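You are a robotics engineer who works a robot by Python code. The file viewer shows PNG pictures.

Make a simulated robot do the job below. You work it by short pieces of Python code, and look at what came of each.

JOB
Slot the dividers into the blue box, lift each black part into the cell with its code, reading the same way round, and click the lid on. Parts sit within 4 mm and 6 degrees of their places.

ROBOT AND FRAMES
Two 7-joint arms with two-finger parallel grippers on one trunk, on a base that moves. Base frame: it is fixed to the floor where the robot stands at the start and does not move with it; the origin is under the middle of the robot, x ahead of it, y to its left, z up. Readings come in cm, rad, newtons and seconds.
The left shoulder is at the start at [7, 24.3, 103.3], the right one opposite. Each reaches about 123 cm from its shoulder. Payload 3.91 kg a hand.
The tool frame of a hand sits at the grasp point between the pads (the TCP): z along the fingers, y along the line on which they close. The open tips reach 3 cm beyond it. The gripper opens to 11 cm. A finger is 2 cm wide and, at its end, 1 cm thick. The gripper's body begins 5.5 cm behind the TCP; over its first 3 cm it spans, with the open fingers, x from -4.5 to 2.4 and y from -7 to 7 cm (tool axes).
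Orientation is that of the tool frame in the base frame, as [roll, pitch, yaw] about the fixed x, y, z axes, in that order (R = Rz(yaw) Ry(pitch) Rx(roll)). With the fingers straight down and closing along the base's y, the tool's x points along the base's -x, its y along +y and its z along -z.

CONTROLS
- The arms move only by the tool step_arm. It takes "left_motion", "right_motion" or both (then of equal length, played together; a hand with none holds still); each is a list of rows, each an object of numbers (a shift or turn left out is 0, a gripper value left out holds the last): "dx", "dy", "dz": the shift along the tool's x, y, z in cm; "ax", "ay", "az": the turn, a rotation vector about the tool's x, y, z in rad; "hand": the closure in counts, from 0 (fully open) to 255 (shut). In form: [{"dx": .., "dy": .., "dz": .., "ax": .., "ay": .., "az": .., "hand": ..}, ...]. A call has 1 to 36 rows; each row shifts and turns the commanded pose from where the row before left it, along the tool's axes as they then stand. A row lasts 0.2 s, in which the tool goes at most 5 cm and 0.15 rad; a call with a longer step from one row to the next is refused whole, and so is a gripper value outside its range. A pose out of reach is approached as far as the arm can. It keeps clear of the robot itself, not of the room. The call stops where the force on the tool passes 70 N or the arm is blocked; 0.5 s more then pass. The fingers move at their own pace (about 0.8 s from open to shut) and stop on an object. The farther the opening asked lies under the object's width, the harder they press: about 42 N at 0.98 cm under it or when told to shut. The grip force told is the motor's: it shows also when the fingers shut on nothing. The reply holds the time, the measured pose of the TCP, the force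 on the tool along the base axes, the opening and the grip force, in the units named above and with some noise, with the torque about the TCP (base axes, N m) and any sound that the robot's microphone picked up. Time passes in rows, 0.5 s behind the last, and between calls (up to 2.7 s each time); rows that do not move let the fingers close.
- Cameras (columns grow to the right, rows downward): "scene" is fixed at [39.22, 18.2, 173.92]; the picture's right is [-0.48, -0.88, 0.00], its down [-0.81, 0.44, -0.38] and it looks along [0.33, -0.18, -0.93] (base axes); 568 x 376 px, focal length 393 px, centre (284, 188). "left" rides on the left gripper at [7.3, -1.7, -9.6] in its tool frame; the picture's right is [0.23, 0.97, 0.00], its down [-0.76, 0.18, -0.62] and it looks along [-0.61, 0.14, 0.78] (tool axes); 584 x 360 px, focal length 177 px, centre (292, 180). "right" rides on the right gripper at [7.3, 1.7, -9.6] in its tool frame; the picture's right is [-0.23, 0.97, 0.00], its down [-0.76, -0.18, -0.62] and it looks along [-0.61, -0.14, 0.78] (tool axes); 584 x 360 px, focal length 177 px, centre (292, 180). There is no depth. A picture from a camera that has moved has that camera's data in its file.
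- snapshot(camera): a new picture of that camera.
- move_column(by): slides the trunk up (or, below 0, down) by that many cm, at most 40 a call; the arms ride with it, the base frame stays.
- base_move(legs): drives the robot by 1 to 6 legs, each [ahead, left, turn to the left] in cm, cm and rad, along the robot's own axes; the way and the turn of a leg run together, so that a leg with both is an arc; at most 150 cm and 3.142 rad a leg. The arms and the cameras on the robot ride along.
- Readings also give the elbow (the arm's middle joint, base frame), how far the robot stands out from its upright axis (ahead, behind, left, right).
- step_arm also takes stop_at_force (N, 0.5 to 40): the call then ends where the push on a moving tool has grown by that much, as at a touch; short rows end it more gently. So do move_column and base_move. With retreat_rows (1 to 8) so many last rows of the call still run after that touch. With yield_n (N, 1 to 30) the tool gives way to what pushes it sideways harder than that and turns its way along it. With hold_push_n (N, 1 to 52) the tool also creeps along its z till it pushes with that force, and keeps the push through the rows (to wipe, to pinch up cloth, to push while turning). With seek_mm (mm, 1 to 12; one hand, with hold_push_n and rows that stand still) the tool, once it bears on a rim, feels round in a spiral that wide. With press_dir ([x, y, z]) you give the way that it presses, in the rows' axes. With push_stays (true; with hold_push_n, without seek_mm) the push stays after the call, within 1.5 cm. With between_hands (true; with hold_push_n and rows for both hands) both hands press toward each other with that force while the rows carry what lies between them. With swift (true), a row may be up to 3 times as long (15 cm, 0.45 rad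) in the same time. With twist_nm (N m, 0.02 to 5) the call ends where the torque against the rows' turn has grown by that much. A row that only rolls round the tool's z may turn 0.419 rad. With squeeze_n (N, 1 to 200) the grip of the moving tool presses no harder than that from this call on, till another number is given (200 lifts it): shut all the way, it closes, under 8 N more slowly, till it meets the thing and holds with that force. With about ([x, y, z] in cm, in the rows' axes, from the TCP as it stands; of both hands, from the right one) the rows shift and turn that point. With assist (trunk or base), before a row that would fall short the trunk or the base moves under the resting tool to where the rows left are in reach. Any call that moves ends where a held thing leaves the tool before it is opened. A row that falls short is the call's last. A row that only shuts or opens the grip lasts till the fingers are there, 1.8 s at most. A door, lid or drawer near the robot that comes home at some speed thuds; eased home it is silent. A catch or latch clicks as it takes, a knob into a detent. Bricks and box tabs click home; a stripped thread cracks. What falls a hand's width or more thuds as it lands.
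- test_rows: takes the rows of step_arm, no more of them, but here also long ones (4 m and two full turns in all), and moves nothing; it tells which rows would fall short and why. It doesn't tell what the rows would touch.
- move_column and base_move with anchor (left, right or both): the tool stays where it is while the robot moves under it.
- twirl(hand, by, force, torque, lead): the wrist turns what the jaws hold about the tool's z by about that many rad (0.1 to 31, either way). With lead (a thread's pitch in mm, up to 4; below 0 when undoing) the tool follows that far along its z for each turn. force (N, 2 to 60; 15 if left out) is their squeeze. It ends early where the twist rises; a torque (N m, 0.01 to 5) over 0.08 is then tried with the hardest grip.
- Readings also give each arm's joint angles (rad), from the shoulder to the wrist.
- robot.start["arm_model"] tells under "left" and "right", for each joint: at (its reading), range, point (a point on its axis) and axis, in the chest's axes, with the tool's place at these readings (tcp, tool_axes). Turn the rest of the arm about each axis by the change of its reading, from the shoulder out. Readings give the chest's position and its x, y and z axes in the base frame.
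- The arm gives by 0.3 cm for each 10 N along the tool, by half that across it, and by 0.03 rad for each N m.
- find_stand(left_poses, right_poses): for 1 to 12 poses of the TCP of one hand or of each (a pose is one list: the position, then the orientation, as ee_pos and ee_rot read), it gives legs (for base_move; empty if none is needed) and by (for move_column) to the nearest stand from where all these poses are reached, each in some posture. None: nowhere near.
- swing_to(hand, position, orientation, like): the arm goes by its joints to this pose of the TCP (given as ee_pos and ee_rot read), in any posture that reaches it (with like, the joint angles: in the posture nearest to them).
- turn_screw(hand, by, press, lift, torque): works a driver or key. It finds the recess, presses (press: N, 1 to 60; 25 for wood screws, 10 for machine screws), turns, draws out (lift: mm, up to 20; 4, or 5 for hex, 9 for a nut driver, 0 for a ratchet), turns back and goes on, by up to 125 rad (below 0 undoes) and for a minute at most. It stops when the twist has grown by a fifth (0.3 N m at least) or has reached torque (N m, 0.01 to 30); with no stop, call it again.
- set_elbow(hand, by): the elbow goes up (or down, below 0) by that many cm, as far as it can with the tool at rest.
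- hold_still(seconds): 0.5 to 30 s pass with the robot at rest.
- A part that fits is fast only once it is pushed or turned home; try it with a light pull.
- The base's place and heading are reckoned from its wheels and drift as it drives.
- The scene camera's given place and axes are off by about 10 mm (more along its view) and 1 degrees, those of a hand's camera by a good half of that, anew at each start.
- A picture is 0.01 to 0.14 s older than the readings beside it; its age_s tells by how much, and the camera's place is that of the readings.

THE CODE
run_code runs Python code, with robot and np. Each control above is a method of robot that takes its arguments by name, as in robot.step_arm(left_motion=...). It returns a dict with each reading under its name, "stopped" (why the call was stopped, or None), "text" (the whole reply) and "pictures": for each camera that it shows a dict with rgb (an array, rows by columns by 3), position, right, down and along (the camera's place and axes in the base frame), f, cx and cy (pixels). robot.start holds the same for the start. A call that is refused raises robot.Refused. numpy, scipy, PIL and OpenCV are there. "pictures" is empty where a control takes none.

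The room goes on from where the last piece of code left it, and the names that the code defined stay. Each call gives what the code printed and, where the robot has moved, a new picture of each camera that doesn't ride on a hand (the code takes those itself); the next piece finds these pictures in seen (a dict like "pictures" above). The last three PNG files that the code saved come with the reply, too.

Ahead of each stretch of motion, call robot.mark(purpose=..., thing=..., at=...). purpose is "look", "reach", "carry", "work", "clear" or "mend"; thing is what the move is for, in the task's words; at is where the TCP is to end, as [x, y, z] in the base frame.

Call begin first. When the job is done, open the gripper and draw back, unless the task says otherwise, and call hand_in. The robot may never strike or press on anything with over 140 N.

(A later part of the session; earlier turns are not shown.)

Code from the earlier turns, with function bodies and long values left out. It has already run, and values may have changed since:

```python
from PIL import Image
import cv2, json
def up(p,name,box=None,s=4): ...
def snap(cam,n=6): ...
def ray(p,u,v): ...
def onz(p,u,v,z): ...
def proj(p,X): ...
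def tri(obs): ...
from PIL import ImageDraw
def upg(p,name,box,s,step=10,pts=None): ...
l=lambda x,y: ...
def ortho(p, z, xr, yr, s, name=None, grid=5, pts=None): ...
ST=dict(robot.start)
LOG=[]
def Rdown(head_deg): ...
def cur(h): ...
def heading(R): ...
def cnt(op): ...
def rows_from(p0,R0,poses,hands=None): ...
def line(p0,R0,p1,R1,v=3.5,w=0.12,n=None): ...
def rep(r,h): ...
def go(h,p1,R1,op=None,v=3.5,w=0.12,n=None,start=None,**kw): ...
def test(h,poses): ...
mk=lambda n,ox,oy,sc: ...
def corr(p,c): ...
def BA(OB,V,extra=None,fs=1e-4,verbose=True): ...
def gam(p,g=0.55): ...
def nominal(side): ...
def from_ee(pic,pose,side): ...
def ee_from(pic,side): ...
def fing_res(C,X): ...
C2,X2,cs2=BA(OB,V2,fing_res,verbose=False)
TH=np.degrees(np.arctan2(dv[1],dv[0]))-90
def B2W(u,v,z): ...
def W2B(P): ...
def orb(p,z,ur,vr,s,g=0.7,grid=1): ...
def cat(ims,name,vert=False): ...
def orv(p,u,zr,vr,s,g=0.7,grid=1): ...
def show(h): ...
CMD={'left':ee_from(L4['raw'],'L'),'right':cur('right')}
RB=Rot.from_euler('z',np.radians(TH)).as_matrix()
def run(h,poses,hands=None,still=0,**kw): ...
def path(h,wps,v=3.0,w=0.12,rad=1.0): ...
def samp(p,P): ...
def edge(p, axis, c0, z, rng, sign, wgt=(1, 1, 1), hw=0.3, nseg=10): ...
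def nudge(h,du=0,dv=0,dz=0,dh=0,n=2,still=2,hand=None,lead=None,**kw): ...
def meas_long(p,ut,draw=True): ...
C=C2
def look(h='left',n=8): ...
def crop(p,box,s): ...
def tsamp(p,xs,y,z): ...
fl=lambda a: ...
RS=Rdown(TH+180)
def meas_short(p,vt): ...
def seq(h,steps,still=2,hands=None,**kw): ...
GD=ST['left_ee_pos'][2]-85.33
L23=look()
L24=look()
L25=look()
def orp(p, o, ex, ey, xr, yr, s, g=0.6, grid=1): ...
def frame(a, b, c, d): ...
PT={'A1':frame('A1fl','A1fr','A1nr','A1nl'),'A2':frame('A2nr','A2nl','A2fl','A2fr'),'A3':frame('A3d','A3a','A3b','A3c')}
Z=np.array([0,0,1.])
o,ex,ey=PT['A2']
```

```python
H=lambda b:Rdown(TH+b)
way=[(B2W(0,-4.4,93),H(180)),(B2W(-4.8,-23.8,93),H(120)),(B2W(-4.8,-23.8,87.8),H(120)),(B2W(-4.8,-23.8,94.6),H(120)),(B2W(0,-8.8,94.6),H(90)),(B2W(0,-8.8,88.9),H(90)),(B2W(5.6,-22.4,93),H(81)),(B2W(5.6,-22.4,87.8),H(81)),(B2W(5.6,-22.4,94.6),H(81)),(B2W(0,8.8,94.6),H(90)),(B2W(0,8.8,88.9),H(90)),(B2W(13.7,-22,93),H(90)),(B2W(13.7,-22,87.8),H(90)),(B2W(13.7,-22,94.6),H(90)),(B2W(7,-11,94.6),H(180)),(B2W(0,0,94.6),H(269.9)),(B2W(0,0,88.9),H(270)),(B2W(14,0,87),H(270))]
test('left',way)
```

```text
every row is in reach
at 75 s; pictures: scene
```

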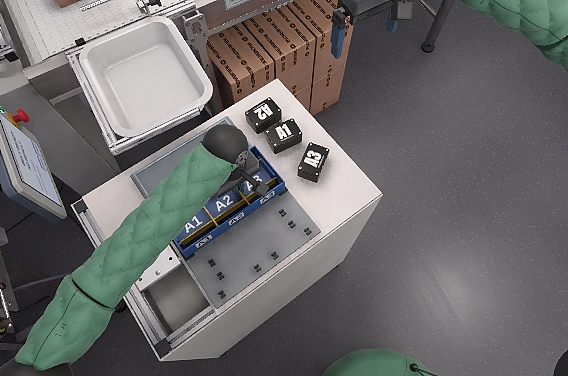

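```python
robot.mark(purpose='clear',thing='second short divider',at=fl(B2W(-0.12,-4.41,92.4)))
r=seq('left',[(0,0,0),(0,0,0)],hands=[cnt(1.9),cnt(1.9)],still=0)
o,ex,ey=PT['A3'];RA=Rdown(np.degrees(np.arctan2(-ex[1],-ex[0])))
robot.mark(purpose='reach',thing='black part A3',at=[float(o[0]),float(o[1]),87.8])
c=W2B(CMD['left'][0])
ps=path('left',[(B2W(c[0],c[1],89.5),RS),(B2W(c[0]-.2,c[1]-.8,92.5),H(174)),(B2W(-4.4,-21.8,92.5),H(125)),((o[0],o[1],90.0),RA)],v=2.8,w=0.125)
rl=rows_from(*CMD['left'],ps,[None]*2+[cnt(6.8)]*(len(ps)-2))+[dict(dx=0.)]*2
pr,Rr=cur('right');rr=rows_from(pr,Rr,line(pr,Rr,pr+[-2,-12,0],Rr,n=9));rr+=[dict(dx=0.)]*(len(rl)-len(rr))
print(robot.test_rows(left_motion=rl,right_motion=rr)['text'])
r=robot.step_arm(left_motion=rl,right_motion=rr);rep(r,'left');rep(r,'right');CMD['left']=ps[-1];CMD['right']=cur('right');show('left')
L26=look();upg(gam(L26,.7),'l.png',(0,0,584,240),2.6,20)
cat([orp(L26,o,ex,ey,(-5,5),(-4,4),100)],'a.png');p,R=cur('left');print((p-o)@ex,(p-o)@ey,heading(R)-heading(RA))
S26=corr(snap('scene',12),C['S']);cat([orb(S26,85.7,(-7,7),(-15,15),45)],'b.png')
```

```text
left t 75.7 pos [75.57  9.61 87.1 ] head -172.69 z [-0.0053  0.0019 -1.    ] F [0.5, 0.2, -0.3] T [-0.01, 0.0, 0.0] open 1.91 grip 0.1 stopped None
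{'left_mean force': [-0.12, 0.1, 0.54], 'right_mean force': [-0.06, -0.1, 0.1], "left joints allow a turn about the tool's z of": [4.189, -1.745]}
  cmd [-0.12 -4.41 87.15] head 179.81 [-0.001  -0.0006 -1.    ]
  box frame [-0.11 -4.41 87.1 ] head 179.81 z [-0.005   0.0026 -1.    ]
every row is in reach
left t 79.5 pos [ 73.66 -10.48  90.  ] head 128.34 z [-0.002   0.0035 -1.    ] F [0.7, 0.2, 0.2] T [0.03, -0.03, 0.0] open 6.78 grip 0.2 stopped None
{'left_mean force': [0.03, 0.04, -0.14], 'right_mean force': [0.07, 0.15, 0.11], "left joints allow a turn about the tool's z of": [3.316, -2.443], "right joints allow a turn about the tool's z of": [5.585, -0.524]}
right t 79.5 pos [ 75.83 -33.49 118.19] head -179.97 z [-0.001  -0.0006 -1.    ] F [-0.1, 0.2, 0.6] T [0.01, 0.02, 0.0] open 11.01 grip 0.1 stopped None
{'left_mean force': [0.03, 0.04, -0.14], 'right_mean force': [0.07, 0.15, 0.11], "left joints allow a turn about the tool's z of": [3.316, -2.443], "right joints allow a turn about the tool's z of": [5.585, -0.524]}
  box frame [ -4.63 -24.08  90.  ] head 120.85 z [-0.0015  0.0037 -1.    ]
0.30395955342055675 0.011167093614538399 0.5300527397617714
at 80 s; pictures: scene, l.png, a.png, b.png
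```

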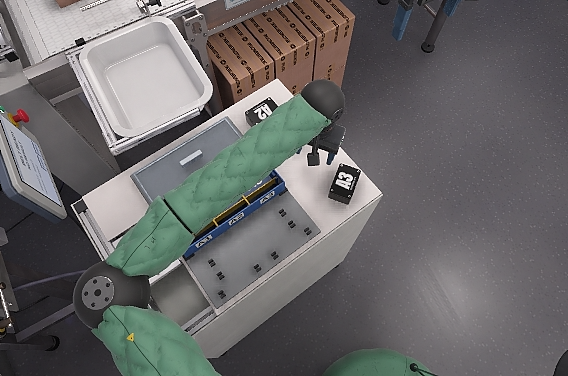

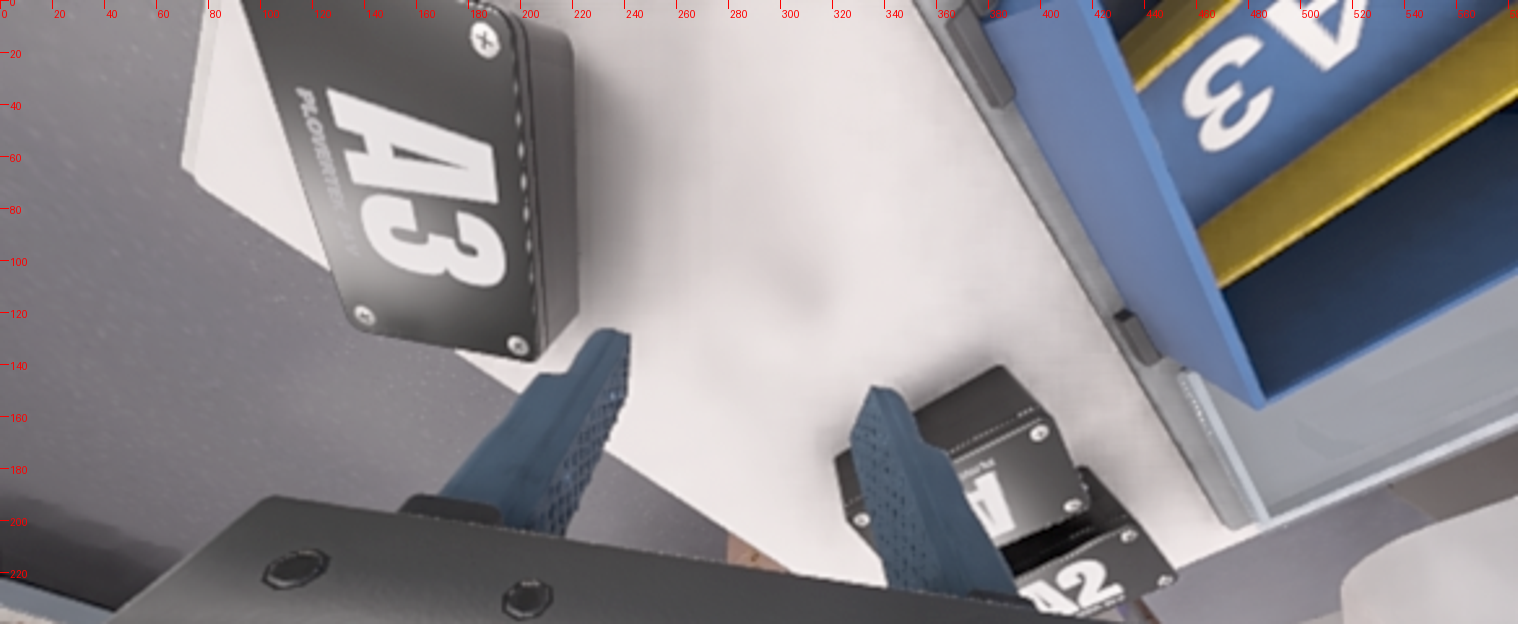

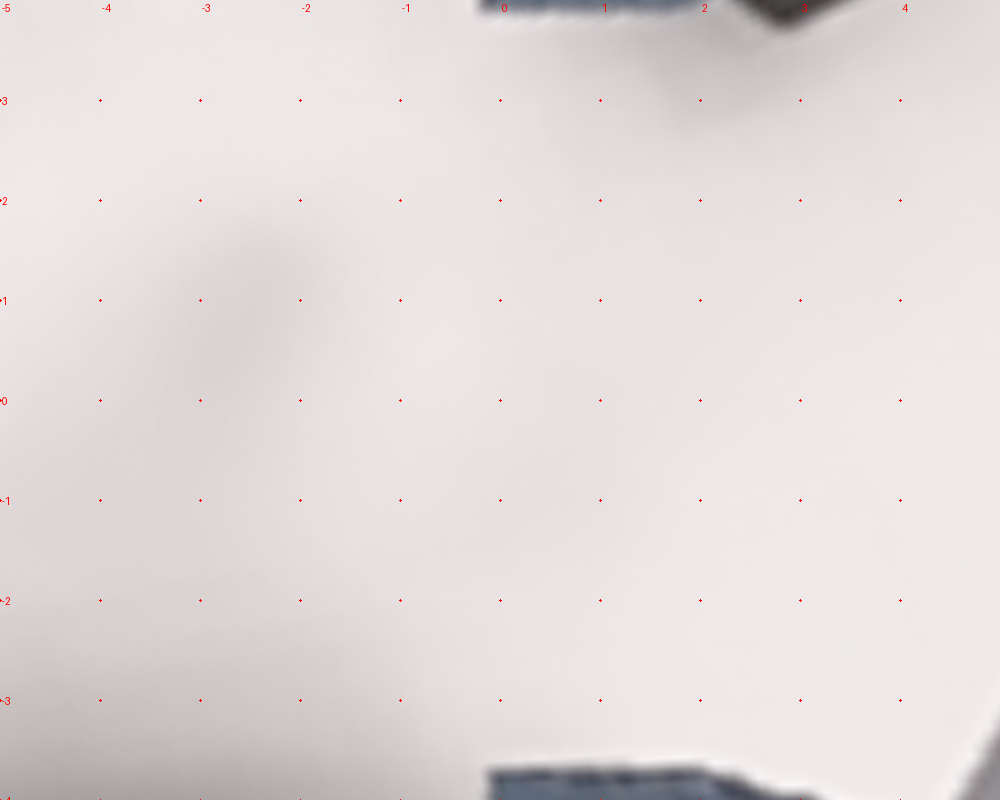

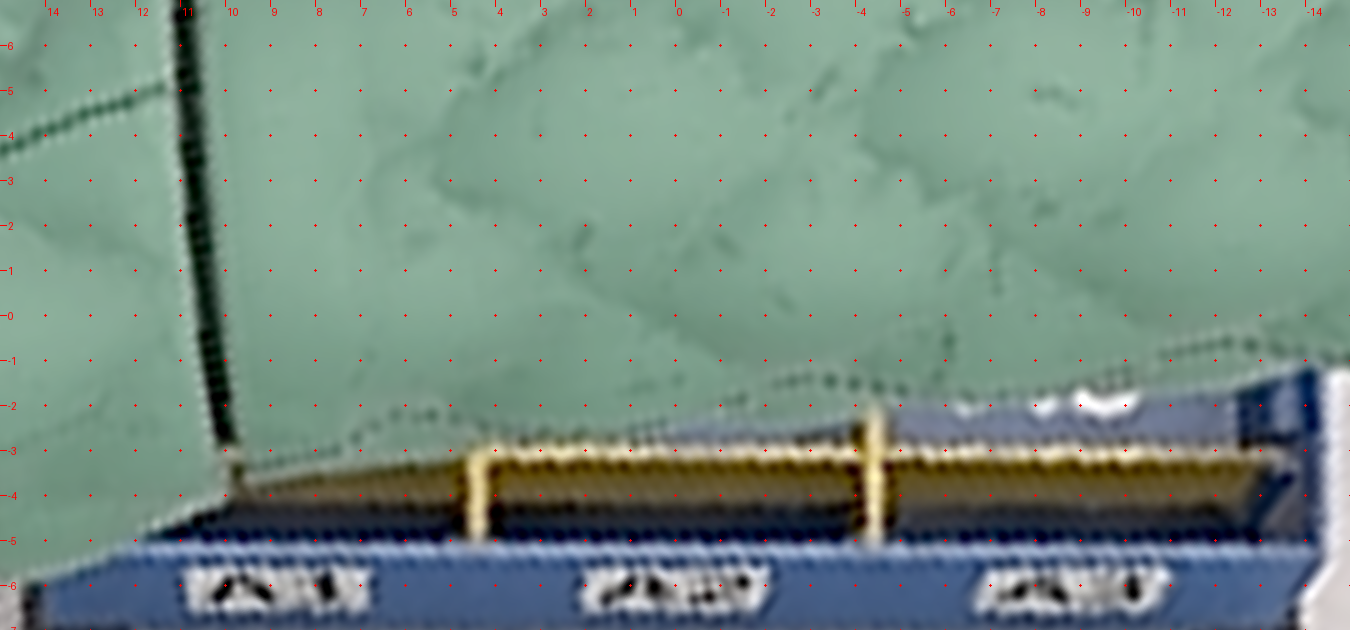

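```python
print(LOG[-1]['text'])
L27=look();S27=corr(snap('scene',12),C['S'])
def blob(p,u,v,rad=6):
    I=p['rgb'].astype(float).mean(2);u0,v0=int(u),int(v);W=I[max(v0-rad,0):v0+rad+1,u0-rad:u0+rad+1];w=np.clip(W-(W.max()+np.percentile(W,25))/2,0,None)>0
    w=cv2.morphologyEx(w.astype(np.uint8),cv2.MORPH_CLOSE,np.ones((3,3)));ys,xs=np.nonzero(w);return u0-rad+xs.mean()+.5,max(v0-rad,0)+ys.mean()+.5
pts=[onz(L27,x/2.6,y/2.6,85.92) for x,y in ((484,39),(518,346),(364,316))]
print(np.round(pts,2),np.linalg.norm(pts[1]-pts[0]),np.linalg.norm(pts[2]-pts[1]))
ex=(pts[1]-pts[0]);ex/=np.linalg.norm(ex);ey=np.cross(Z,ex);o=(pts[0]+pts[2])/2
print(o,W2B(o),np.degrees(np.arctan2(ex[1],ex[0])))
PT['A3']=(o,ex,ey)
cat([orp(L27,o,ex,ey,(-5,5),(-4,4),70),orp(S27,o,ex,ey,(-5,5),(-4,4),70)],'a.png')
upg(S27,'s.png',(220,60,400,240),6)
cat([orp(L27,*PT['A1'],(-5,5),(-4,4),70),orp(L27,*PT['A2'],(-5,5),(-4,4),70)],'b.png')
```

```text
clock: 79.5
left_ee_pos: [73.66, -10.48, 90.0]
left_ee_rot: [3.141, -0.004, 2.24]
left_contact_force: [0.7, 0.2, 0.2]
left_mean force: [0.03, 0.04, -0.14]
left_torque: [0.03, -0.03, 0.0]
left_opening: 6.78
left_grasp_force: 0.2
left_joint angles: [1.627, 0.325, -1.508, 1.7, 1.625, -1.642, 0.476]
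left_elbow: [59.53, 38.01, 105.93]
right_ee_pos: [75.83, -33.49, 118.19]
right_ee_rot: [-3.141, -0.001, -3.141]
right_contact_force: [-0.1, 0.2, 0.6]
right_mean force: [0.07, 0.15, 0.11]
right_torque: [0.01, 0.02, 0.0]
right_opening: 11.01
right_grasp_force: 0.1
right_joint angles: [2.096, 0.894, -1.632, 1.637, -1.218, 1.888, -2.353]
right_elbow: [38.72, -64.08, 121.15]
left joints allow a turn about the tool's z of: [3.316, -2.443]
right joints allow a turn about the tool's z of: [5.585, -0.524]
trunk travel left (down, up): [-47.7, 46.3]
robot x, y, heading: [0.05, -0.31, 0.002]
stands out: [82.2, 27.0, 45.0, 73.0]
chest position: [1.11, -0.28, 102.76]
chest axes: [[0.9999, 0.0, -0.0102], [0.0, 1.0, 0.0027], [0.0102, -0.0027, 0.9999]]
[[ 64.19  -9.95  85.92]
 [ 68.58 -15.39  85.92]
 [ 65.25 -18.08  85.92]] 6.987681165314214 4.282432798570996
[ 64.72116042 -14.0152342   85.92      ] [-13.9525047  -26.42130759  85.92      ] -51.07621700442101
at 80 s; pictures: a.png, s.png, b.png
```

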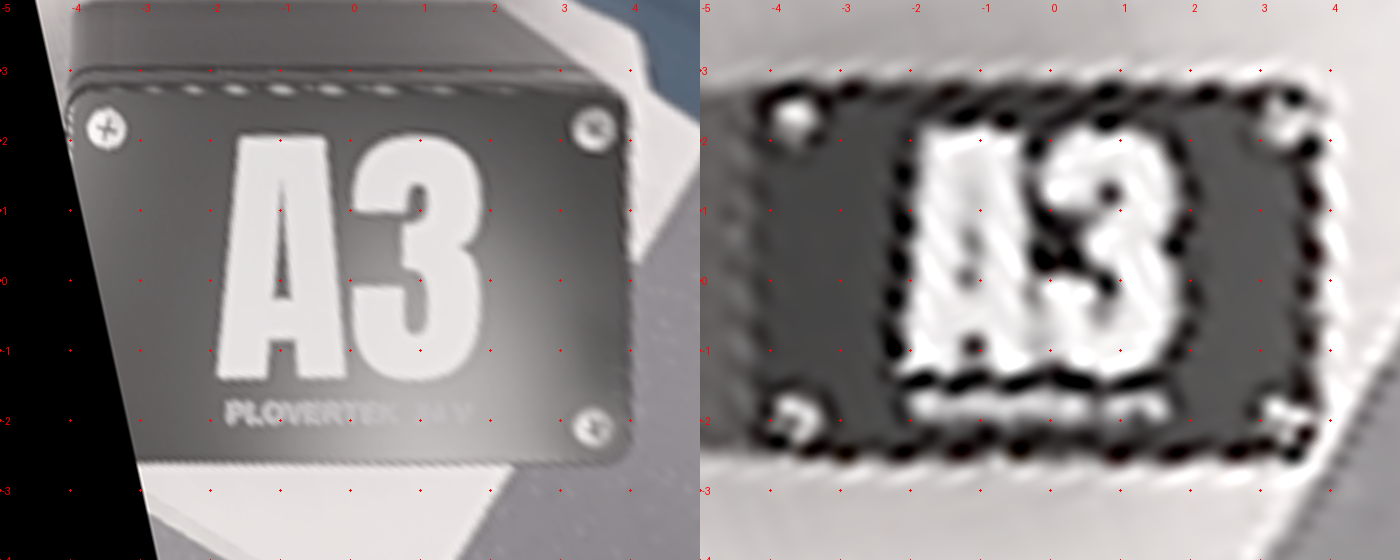

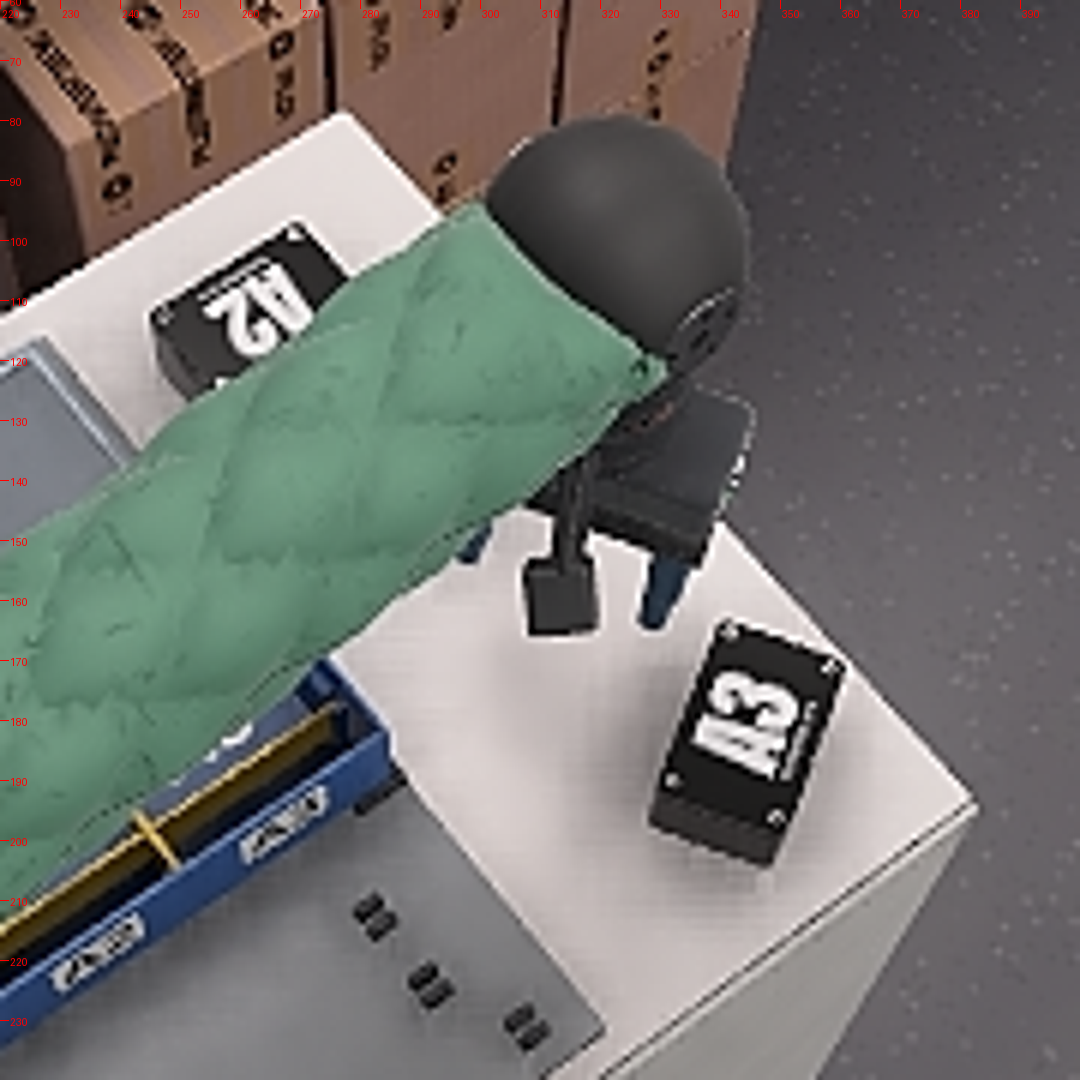

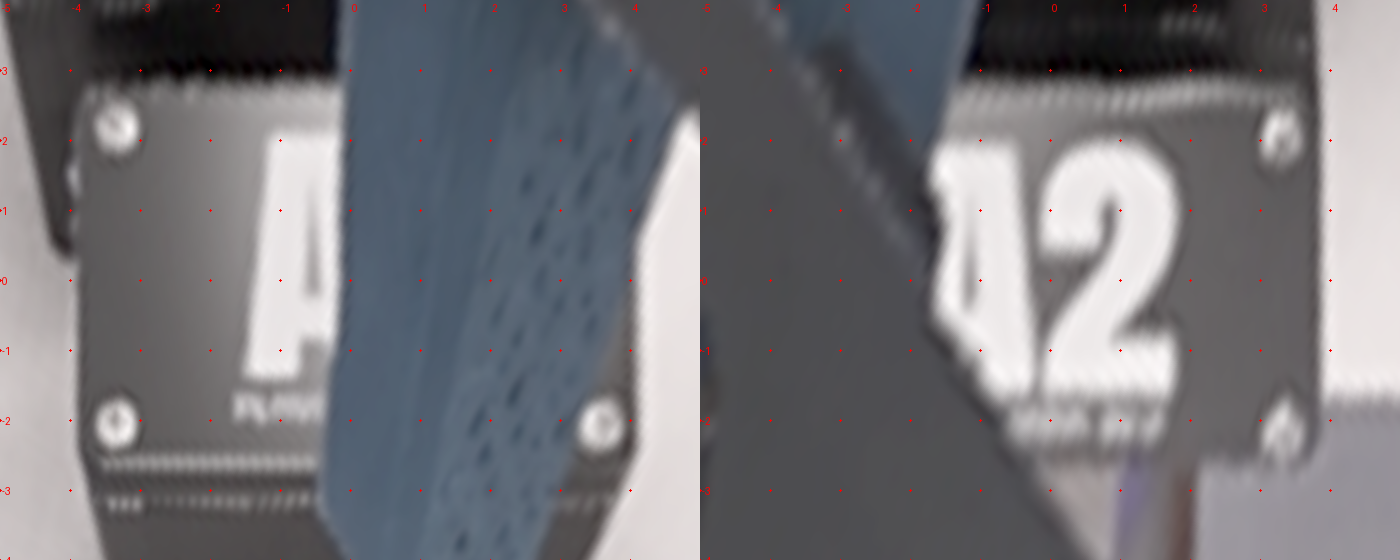

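```python
RA=Rdown(np.degrees(np.arctan2(-ex[1],-ex[0])))
robot.mark(purpose='reach',thing='black part A3',at=[float(o[0]),float(o[1]),87.8])
p0=CMD['left'][0];t=np.array([o[0],o[1],90.0])
ps=path('left',[(p0+(t-p0)*0.2+[0,0,0.8],RA),(p0+(t-p0)*0.85+[0,0,0.8],RA),(t,RA)],v=2.5)
r=run('left',ps,still=2)
def part_check(k):
    o,ex,ey=PT[k];L=look();p,R=cur('left')
    upg(gam(L,.7),'l.png',(0,0,584,240),2.6,20);cat([orp(L,o,ex,ey,(-5,5),(-4,4),100)],'a.png')
    print('tcp in part frame',round((p-o)@ex,2),round((p-o)@ey,2),'turn',round(np.degrees(np.arcsin(np.cross(ex,R[:,0])[2]*np.sign(ex@R[:,0]))),2));return L
L28=part_check('A3')
```

```text
left t 81.2 pos [ 64.84 -14.16  90.  ] head 129.20 z [-0.0071 -0.0032 -1.    ] F [0.2, -0.1, -0.1] T [-0.01, 0.01, -0.03] open 6.78 grip 0.1 stopped None
{'left_mean force': [-0.13, 0.35, -0.01], 'right_mean force': [-0.05, 0.09, 0.08], "left joints allow a turn about the tool's z of": [3.665, -2.269]}
  cmd [-13.95 -26.42  90.  ] head 121.43 [ 0.  0. -1.]
  box frame [-13.85 -26.58  90.  ] head 121.70 z [-0.0075 -0.0023 -1.    ]
tcp in part frame 0.19 0.0 turn 0.28
at 81 s; pictures: scene, l.png, a.png
```

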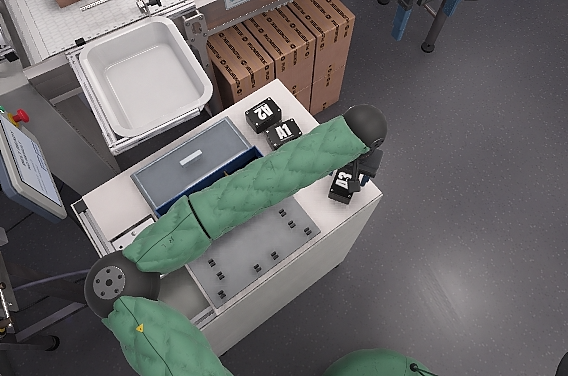

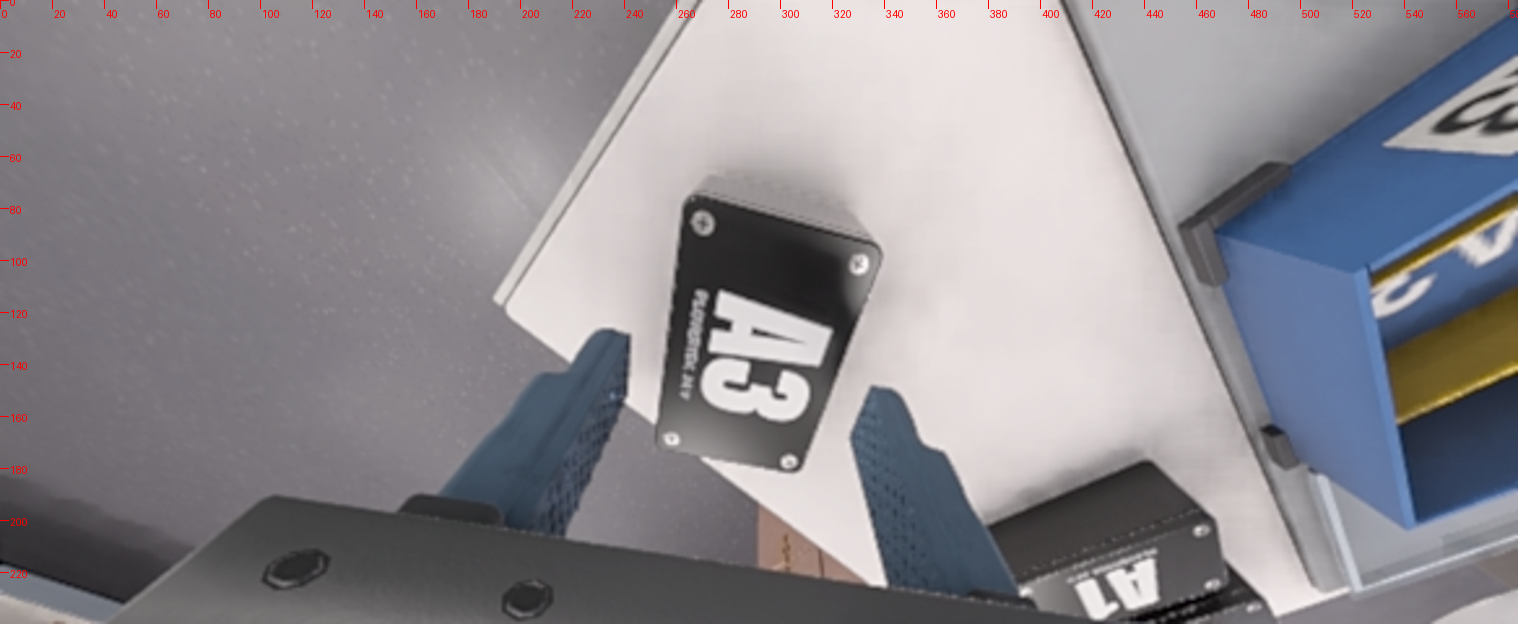

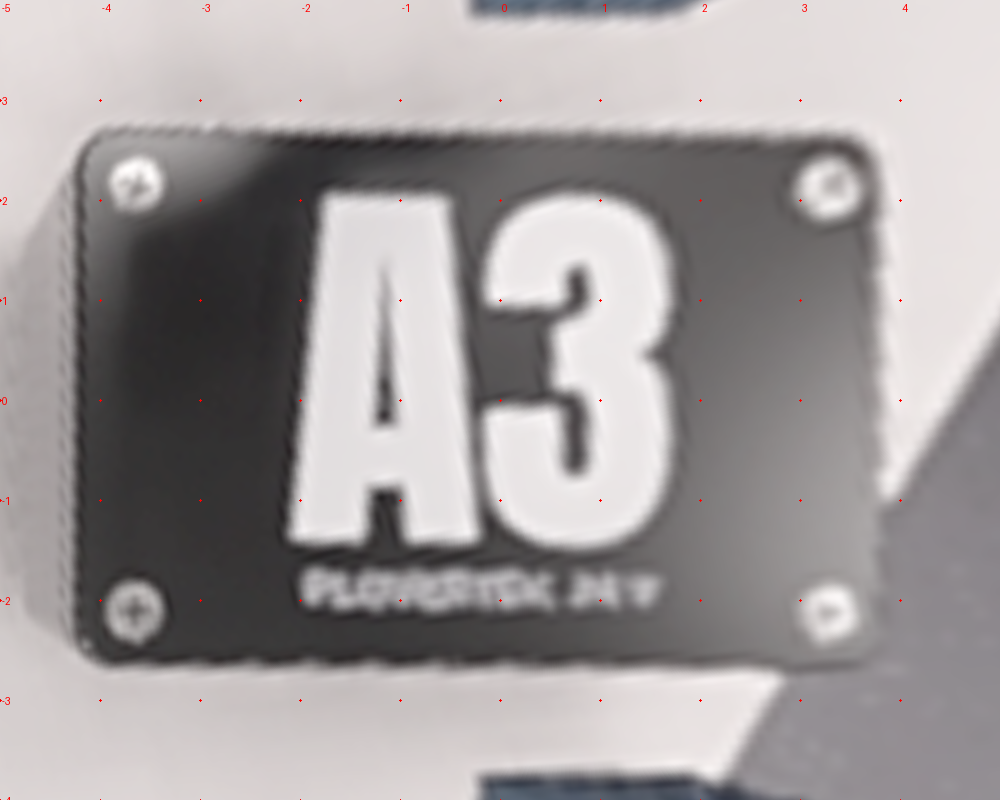

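```python
def grip_part(k,dx,dy,dh=0,zt=87.82):
    o,ex,ey=PT[k];d=RB.T@(dx*ex+dy*ey);dz=zt-ST['left_ee_pos'][2]
    r=seq('left',[(d[0]*.6,d[1]*.6,dz*.3,dh),(d[0]*.4,d[1]*.4,dz*.4),(0,0,dz*.3),(0,0,0)],still=0)
    return part_check(k)
L29=grip_part('A3',-0.36,0,-0.3)
```

```text
left t 82.2 pos [ 64.63 -13.87  87.94] head 128.69 z [-0.0056 -0.0019 -1.    ] F [-0.1, -0.4, 0.1] T [0.0, -0.01, -0.01] open 6.78 grip 0.1 stopped None
{"left joints allow a turn about the tool's z of": [3.665, -2.269]}
  cmd [-14.14 -26.11  87.82] head 121.13 [ 0.  0. -1.]
  box frame [-14.02 -26.27  87.94] head 121.19 z [-0.0058 -0.0012 -1.    ]
tcp in part frame -0.17 0.02 turn -0.24
at 82 s; pictures: scene, l.png, a.png
```

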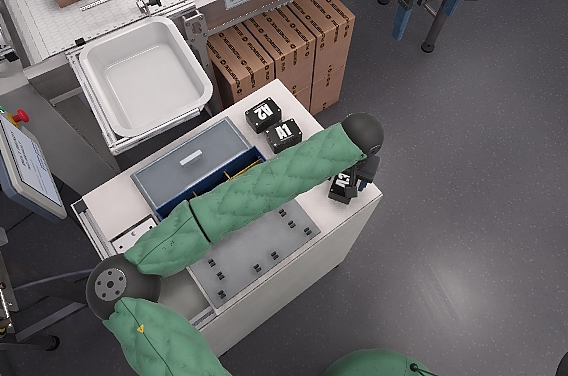

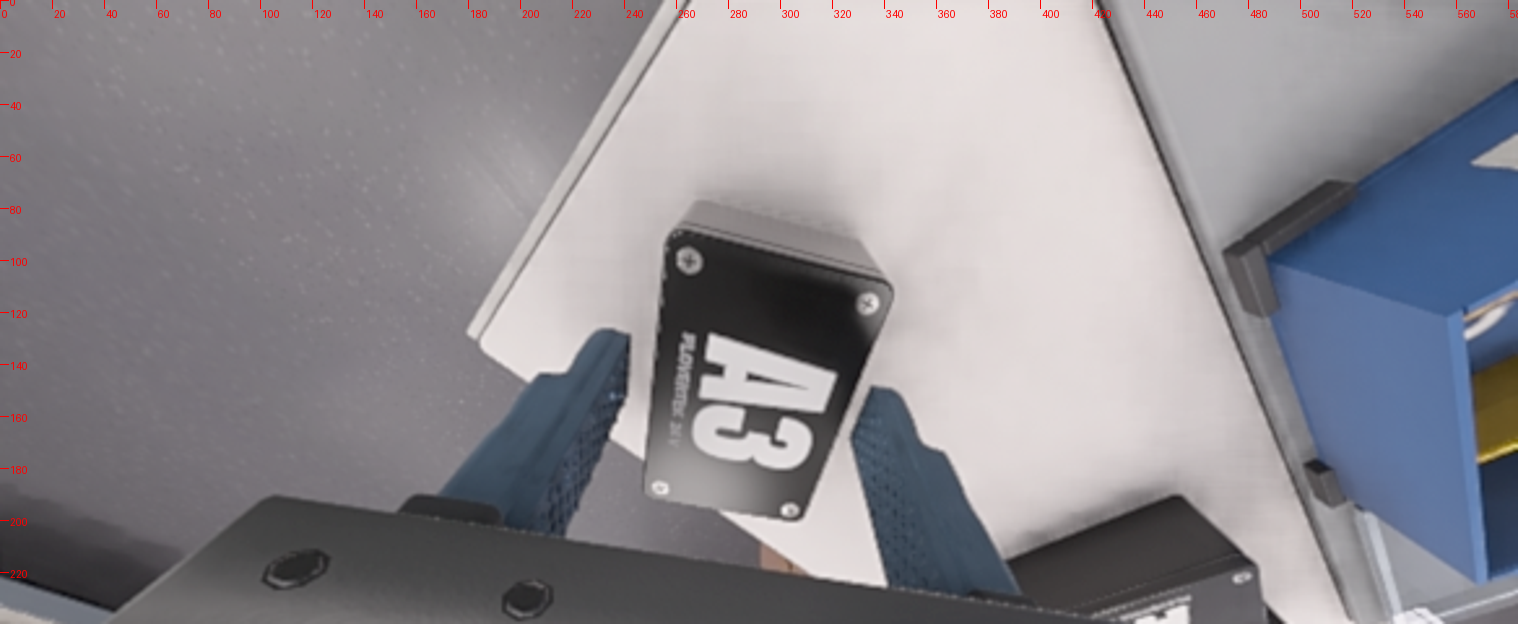

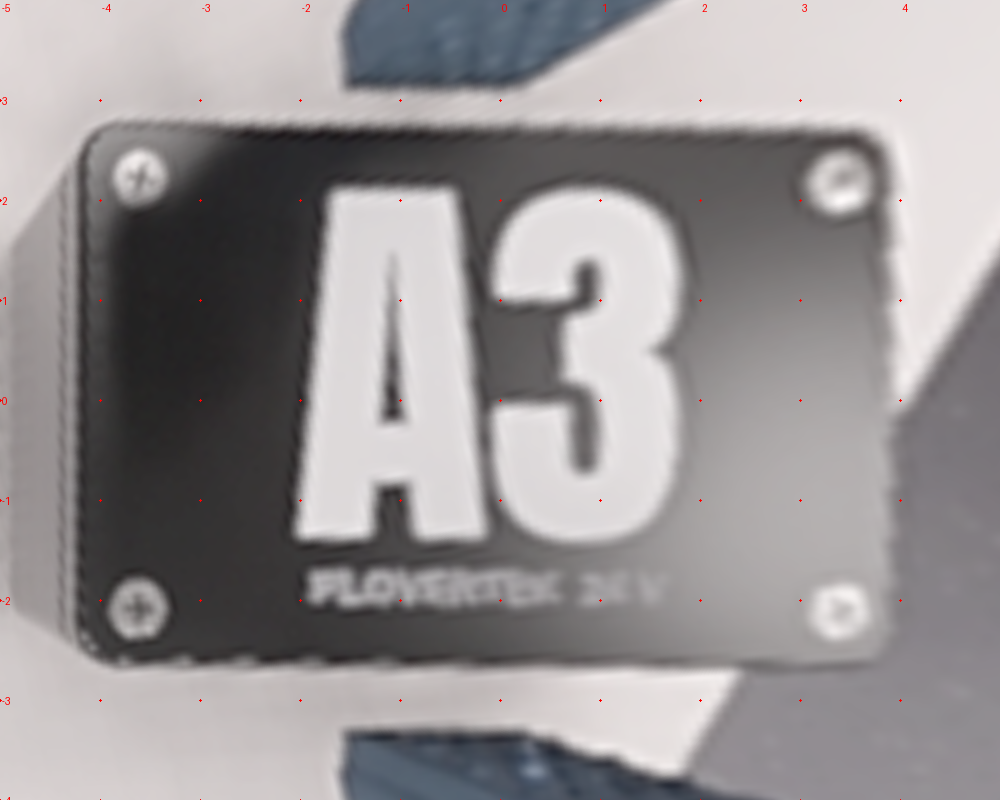

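```python
r=seq('left',[(0,0,-0.06)]+[(0,0,0)]*2,hands=[255]*3,still=1)
assert 4.9<ST['left_opening']<5.6
GZ=ST['left_ee_pos'][2];L30=look()
robot.mark(purpose='carry',thing='black part A3',at=fl(B2W(0,-8.8,88.9)))
c=W2B(CMD['left'][0]);RL=H(90)
ps=path('left',[(B2W(c[0],c[1],90.5),CMD['left'][1]),(B2W(c[0]+3,c[1]+3.5,94.9),H(115)),(B2W(0,-8.8,94.9),RL),(B2W(0,-8.8,92.7),RL)],v=2.5,rad=0.7)
print([W2B(p).round(1).tolist() for p,_ in ps])
r=run('left',ps,still=3)
def cell_check(vc):
    L=look();tcp=W2B(L['pose'][0]);zt=tcp[2]-(GZ-85.92)
    upg(gam(L,.7),'l.png',(0,0,584,240),2.6,20)
    cat([orb(L,zt,(-4,4),(vc-6,vc+6),80,grid=.5),orb(L,85.7,(-4,4),(vc-6,vc+6),80,grid=.5)],'a.png',True);return L
L31=cell_check(-8.8)
```

```text
left t 83.6 pos [ 64.64 -13.83  87.99] head 128.69 z [-0.0069 -0.0004 -1.    ] F [0.4, -0.1, 1.9] T [0.02, 0.08, -0.02] open 5.38 grip 42.2 stopped None
{'left_mean force': [-0.29, 0.28, 1.9], 'right_mean force': [-0.16, -0.17, -0.22], "left joints allow a turn about the tool's z of": [3.665, -2.269]}
  cmd [-14.14 -26.11  87.76] head 121.13 [ 0.  0. -1.]
  box frame [-14.01 -26.23  87.99] head 121.19 z [-0.0069  0.0005 -1.    ]
[[-14.1, -26.1, 89.0], [-14.0, -25.9, 90.5], [-13.3, -25.1, 91.8], [-12.3, -24.0, 93.2], [-11.3, -22.8, 94.6], [-9.9, -21.1, 94.9], [-8.5, -19.3, 94.9], [-7.0, -17.5, 94.9], [-5.5, -15.7, 94.9], [-4.1, -13.9, 94.9], [-2.8, -12.2, 94.9], [-1.5, -10.7, 94.9], [-0.4, -9.3, 94.8], [-0.0, -8.8, 93.9], [0.0, -8.8, 92.7]]
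left t 87.3 pos [76.31  5.02 92.94] head 97.63 z [-0.003  -0.0044 -1.    ] F [0.6, 0.4, -1.0] T [0.0, 0.02, -0.01] open 5.38 grip 41.7 stopped None
{'left_mean force': [0.28, -0.34, -1.03], 'right_mean force': [0.39, 0.34, 0.02], "left joints allow a turn about the tool's z of": [2.618, -3.142]}
  cmd [ 0.  -8.8 92.7] head 90.00 [ 0.  0. -1.]
  box frame [ 0.02 -9.06 92.94] head 90.13 z [-0.0036 -0.004  -1.    ]
at 87 s; pictures: scene, l.png, a.png
```

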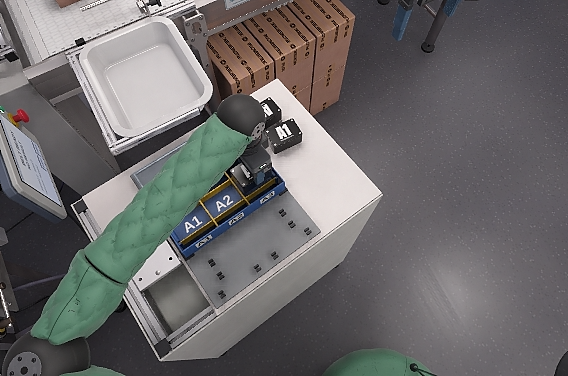

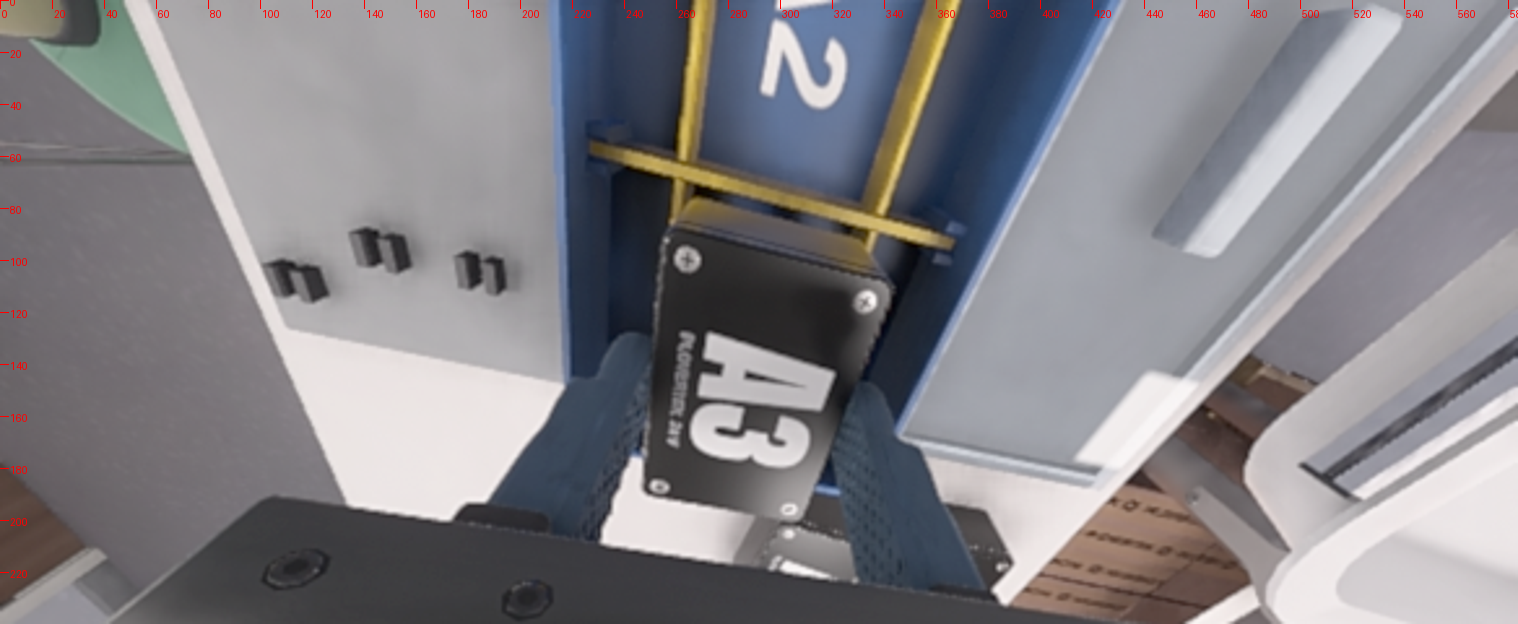

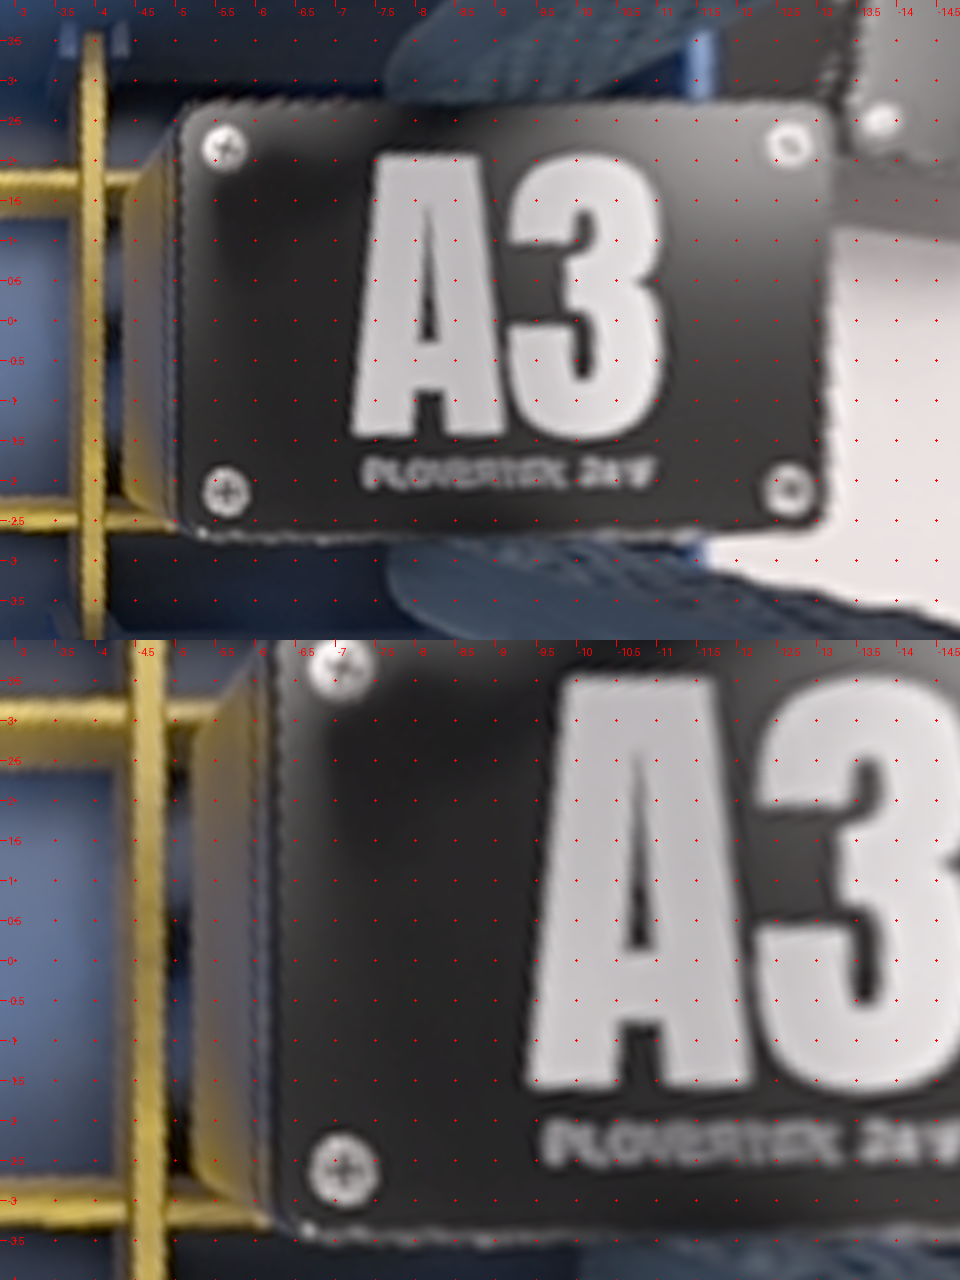

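```python
def lower_part(du,dv,dh=0):
    dz=ST['left_ee_pos'][2]-(GZ+1.05)
    n=int(round((dz-0.65)/0.33))
    return seq('left',[(du,dv,-0.3,dh)]+[(0,0,-(dz-0.65)/n)]*n+[(0,0,-0.13)]*6,stop_at_force=4)
r=lower_part(-0.06,0.06)
L32=cell_check(-8.8);print(GZ)
```

```text
left t 90.6 pos [76.41  5.06 89.11] head 97.63 z [-0.0033 -0.0025 -1.    ] F [-0.4, -0.4, -0.1] T [0.01, 0.01, 0.01] open 5.38 grip 42.5 stopped stopped in row 14 (left hand): the force on the tool changed by as much as was asked; the commanded pose now lies on the row's line, as far along as the tool got
{"left joints allow a turn about the tool's z of": [2.618, -3.142], 'stopped in row 14 (left hand)': "the force on the tool changed by as much as was asked; the commanded pose now lies on the row's line, as far along as the tool got"}
  cmd [ 0.13 -9.03 89.11] head 90.13 [-0.0036 -0.002  -1.    ]
  box frame [ 0.13 -9.03 89.11] head 90.13 z [-0.0036 -0.002  -1.    ]
87.99
at 91 s; pictures: scene, l.png, a.png
```

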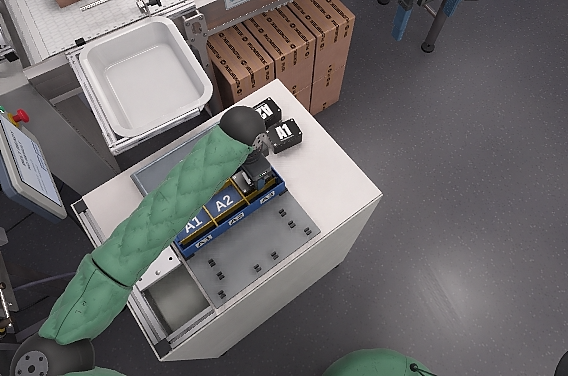

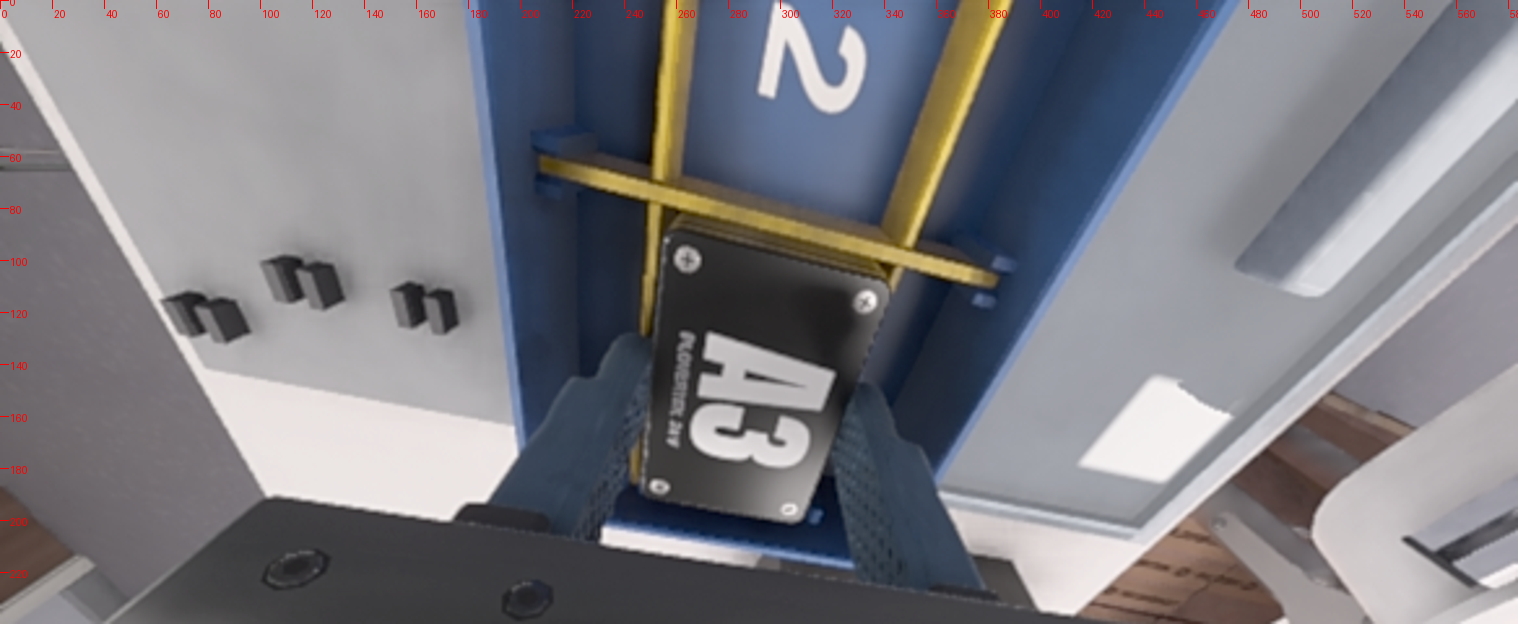

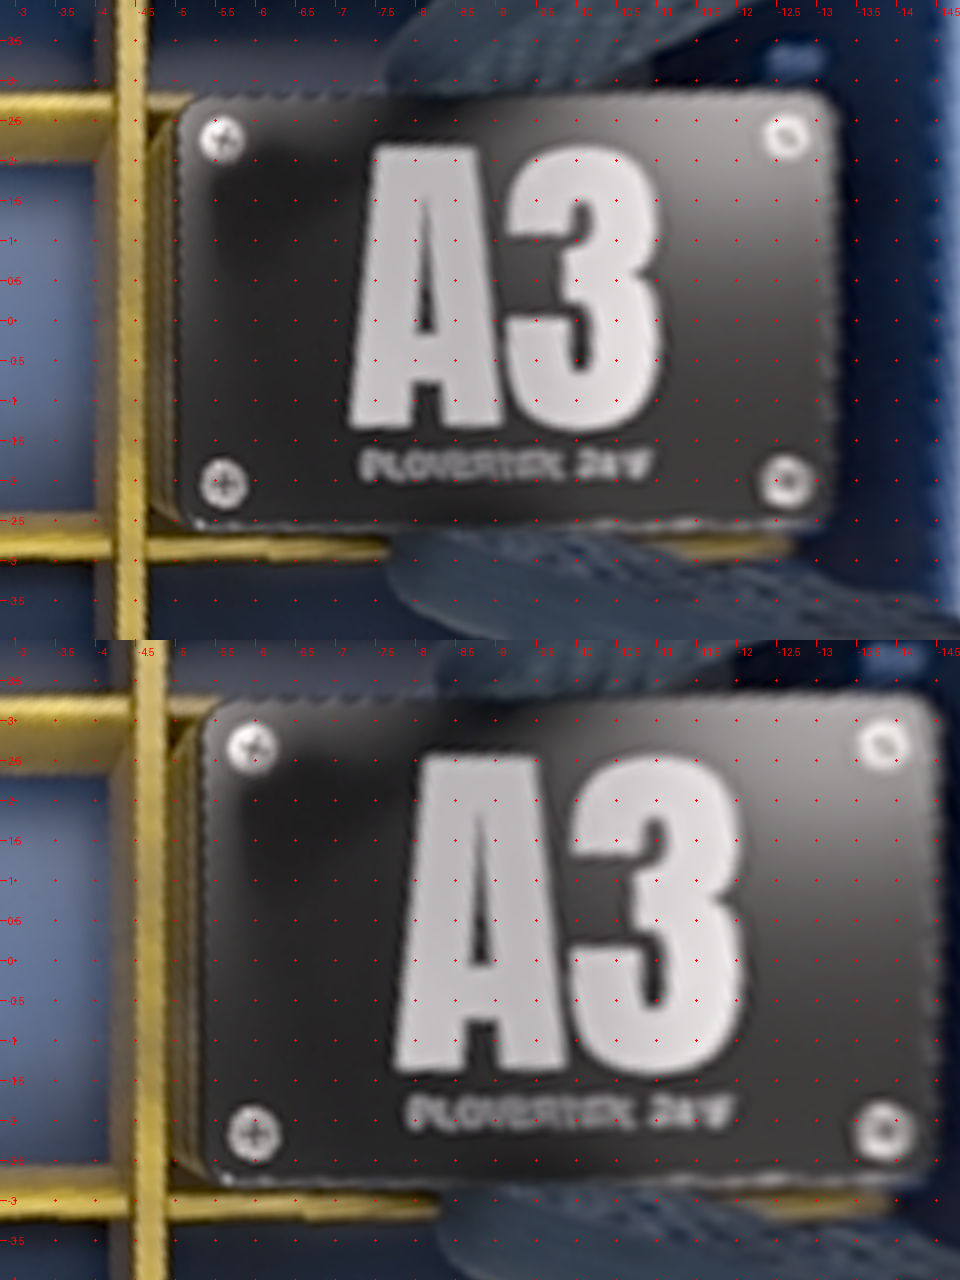

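```python
def to_part(prev,k,sign=-1):
    c=W2B(CMD['left'][0]);R0_=CMD['left'][1]
    robot.mark(purpose='clear',thing='black part '+prev,at=fl(B2W(c[0],c[1],92.6)))
    seq('left',[(0,0,0),(0,0,0)],hands=[cnt(6.6)]*2,still=0)
    o,ex,ey=PT[k];RA=Rdown(np.degrees(np.arctan2(sign*ex[1],sign*ex[0])));b=W2B(o)
    robot.mark(purpose='reach',thing='black part '+k,at=[float(o[0]),float(o[1]),87.9])
    ps=path('left',[(B2W(c[0],c[1],92.6),R0_),(B2W(b[0],b[1],92.6),RA),((o[0],o[1],90.2),RA)],v=2.8)
    run('left',ps,still=2);return part_check(k)
L33=to_part('A3','A1')
```

```text
left t 91.4 pos [76.28  5.27 89.03] head 97.63 z [-0.0033 -0.0025 -1.    ] F [-0.5, -1.4, 0.4] T [-0.02, -0.04, 0.01] open 6.6 grip 0.0 stopped None
{'left_mean force': [-0.01, 0.01, -0.17], 'right_mean force': [0.16, 0.06, -0.27], "left joints allow a turn about the tool's z of": [2.618, -3.142]}
  cmd [ 0.13 -9.03 89.11] head 90.13 [-0.0036 -0.002  -1.    ]
  box frame [ 0.02 -8.81 89.03] head 90.13 z [-0.0036 -0.002  -1.    ]
left t 93.8 pos [83.62 -7.39 90.15] head 88.69 z [ 0.0036  0.0019 -1.    ] F [-0.1, 0.7, 0.5] T [0.0, 0.0, -0.02] open 6.6 grip 0.0 stopped None
{'left_mean force': [0.43, -0.18, -0.19], 'right_mean force': [-0.12, -0.55, -0.36], "left joints allow a turn about the tool's z of": [2.443, -3.316]}
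  cmd [  5.61 -22.44  90.2 ] head 81.06 [ 0.  0. -1.]
  box frame [  5.65 -22.32  90.15] head 81.20 z [ 0.0039  0.0014 -1.    ]
tcp in part frame -0.13 0.02 turn 0.14
at 94 s; pictures: scene, l.png, a.png
```

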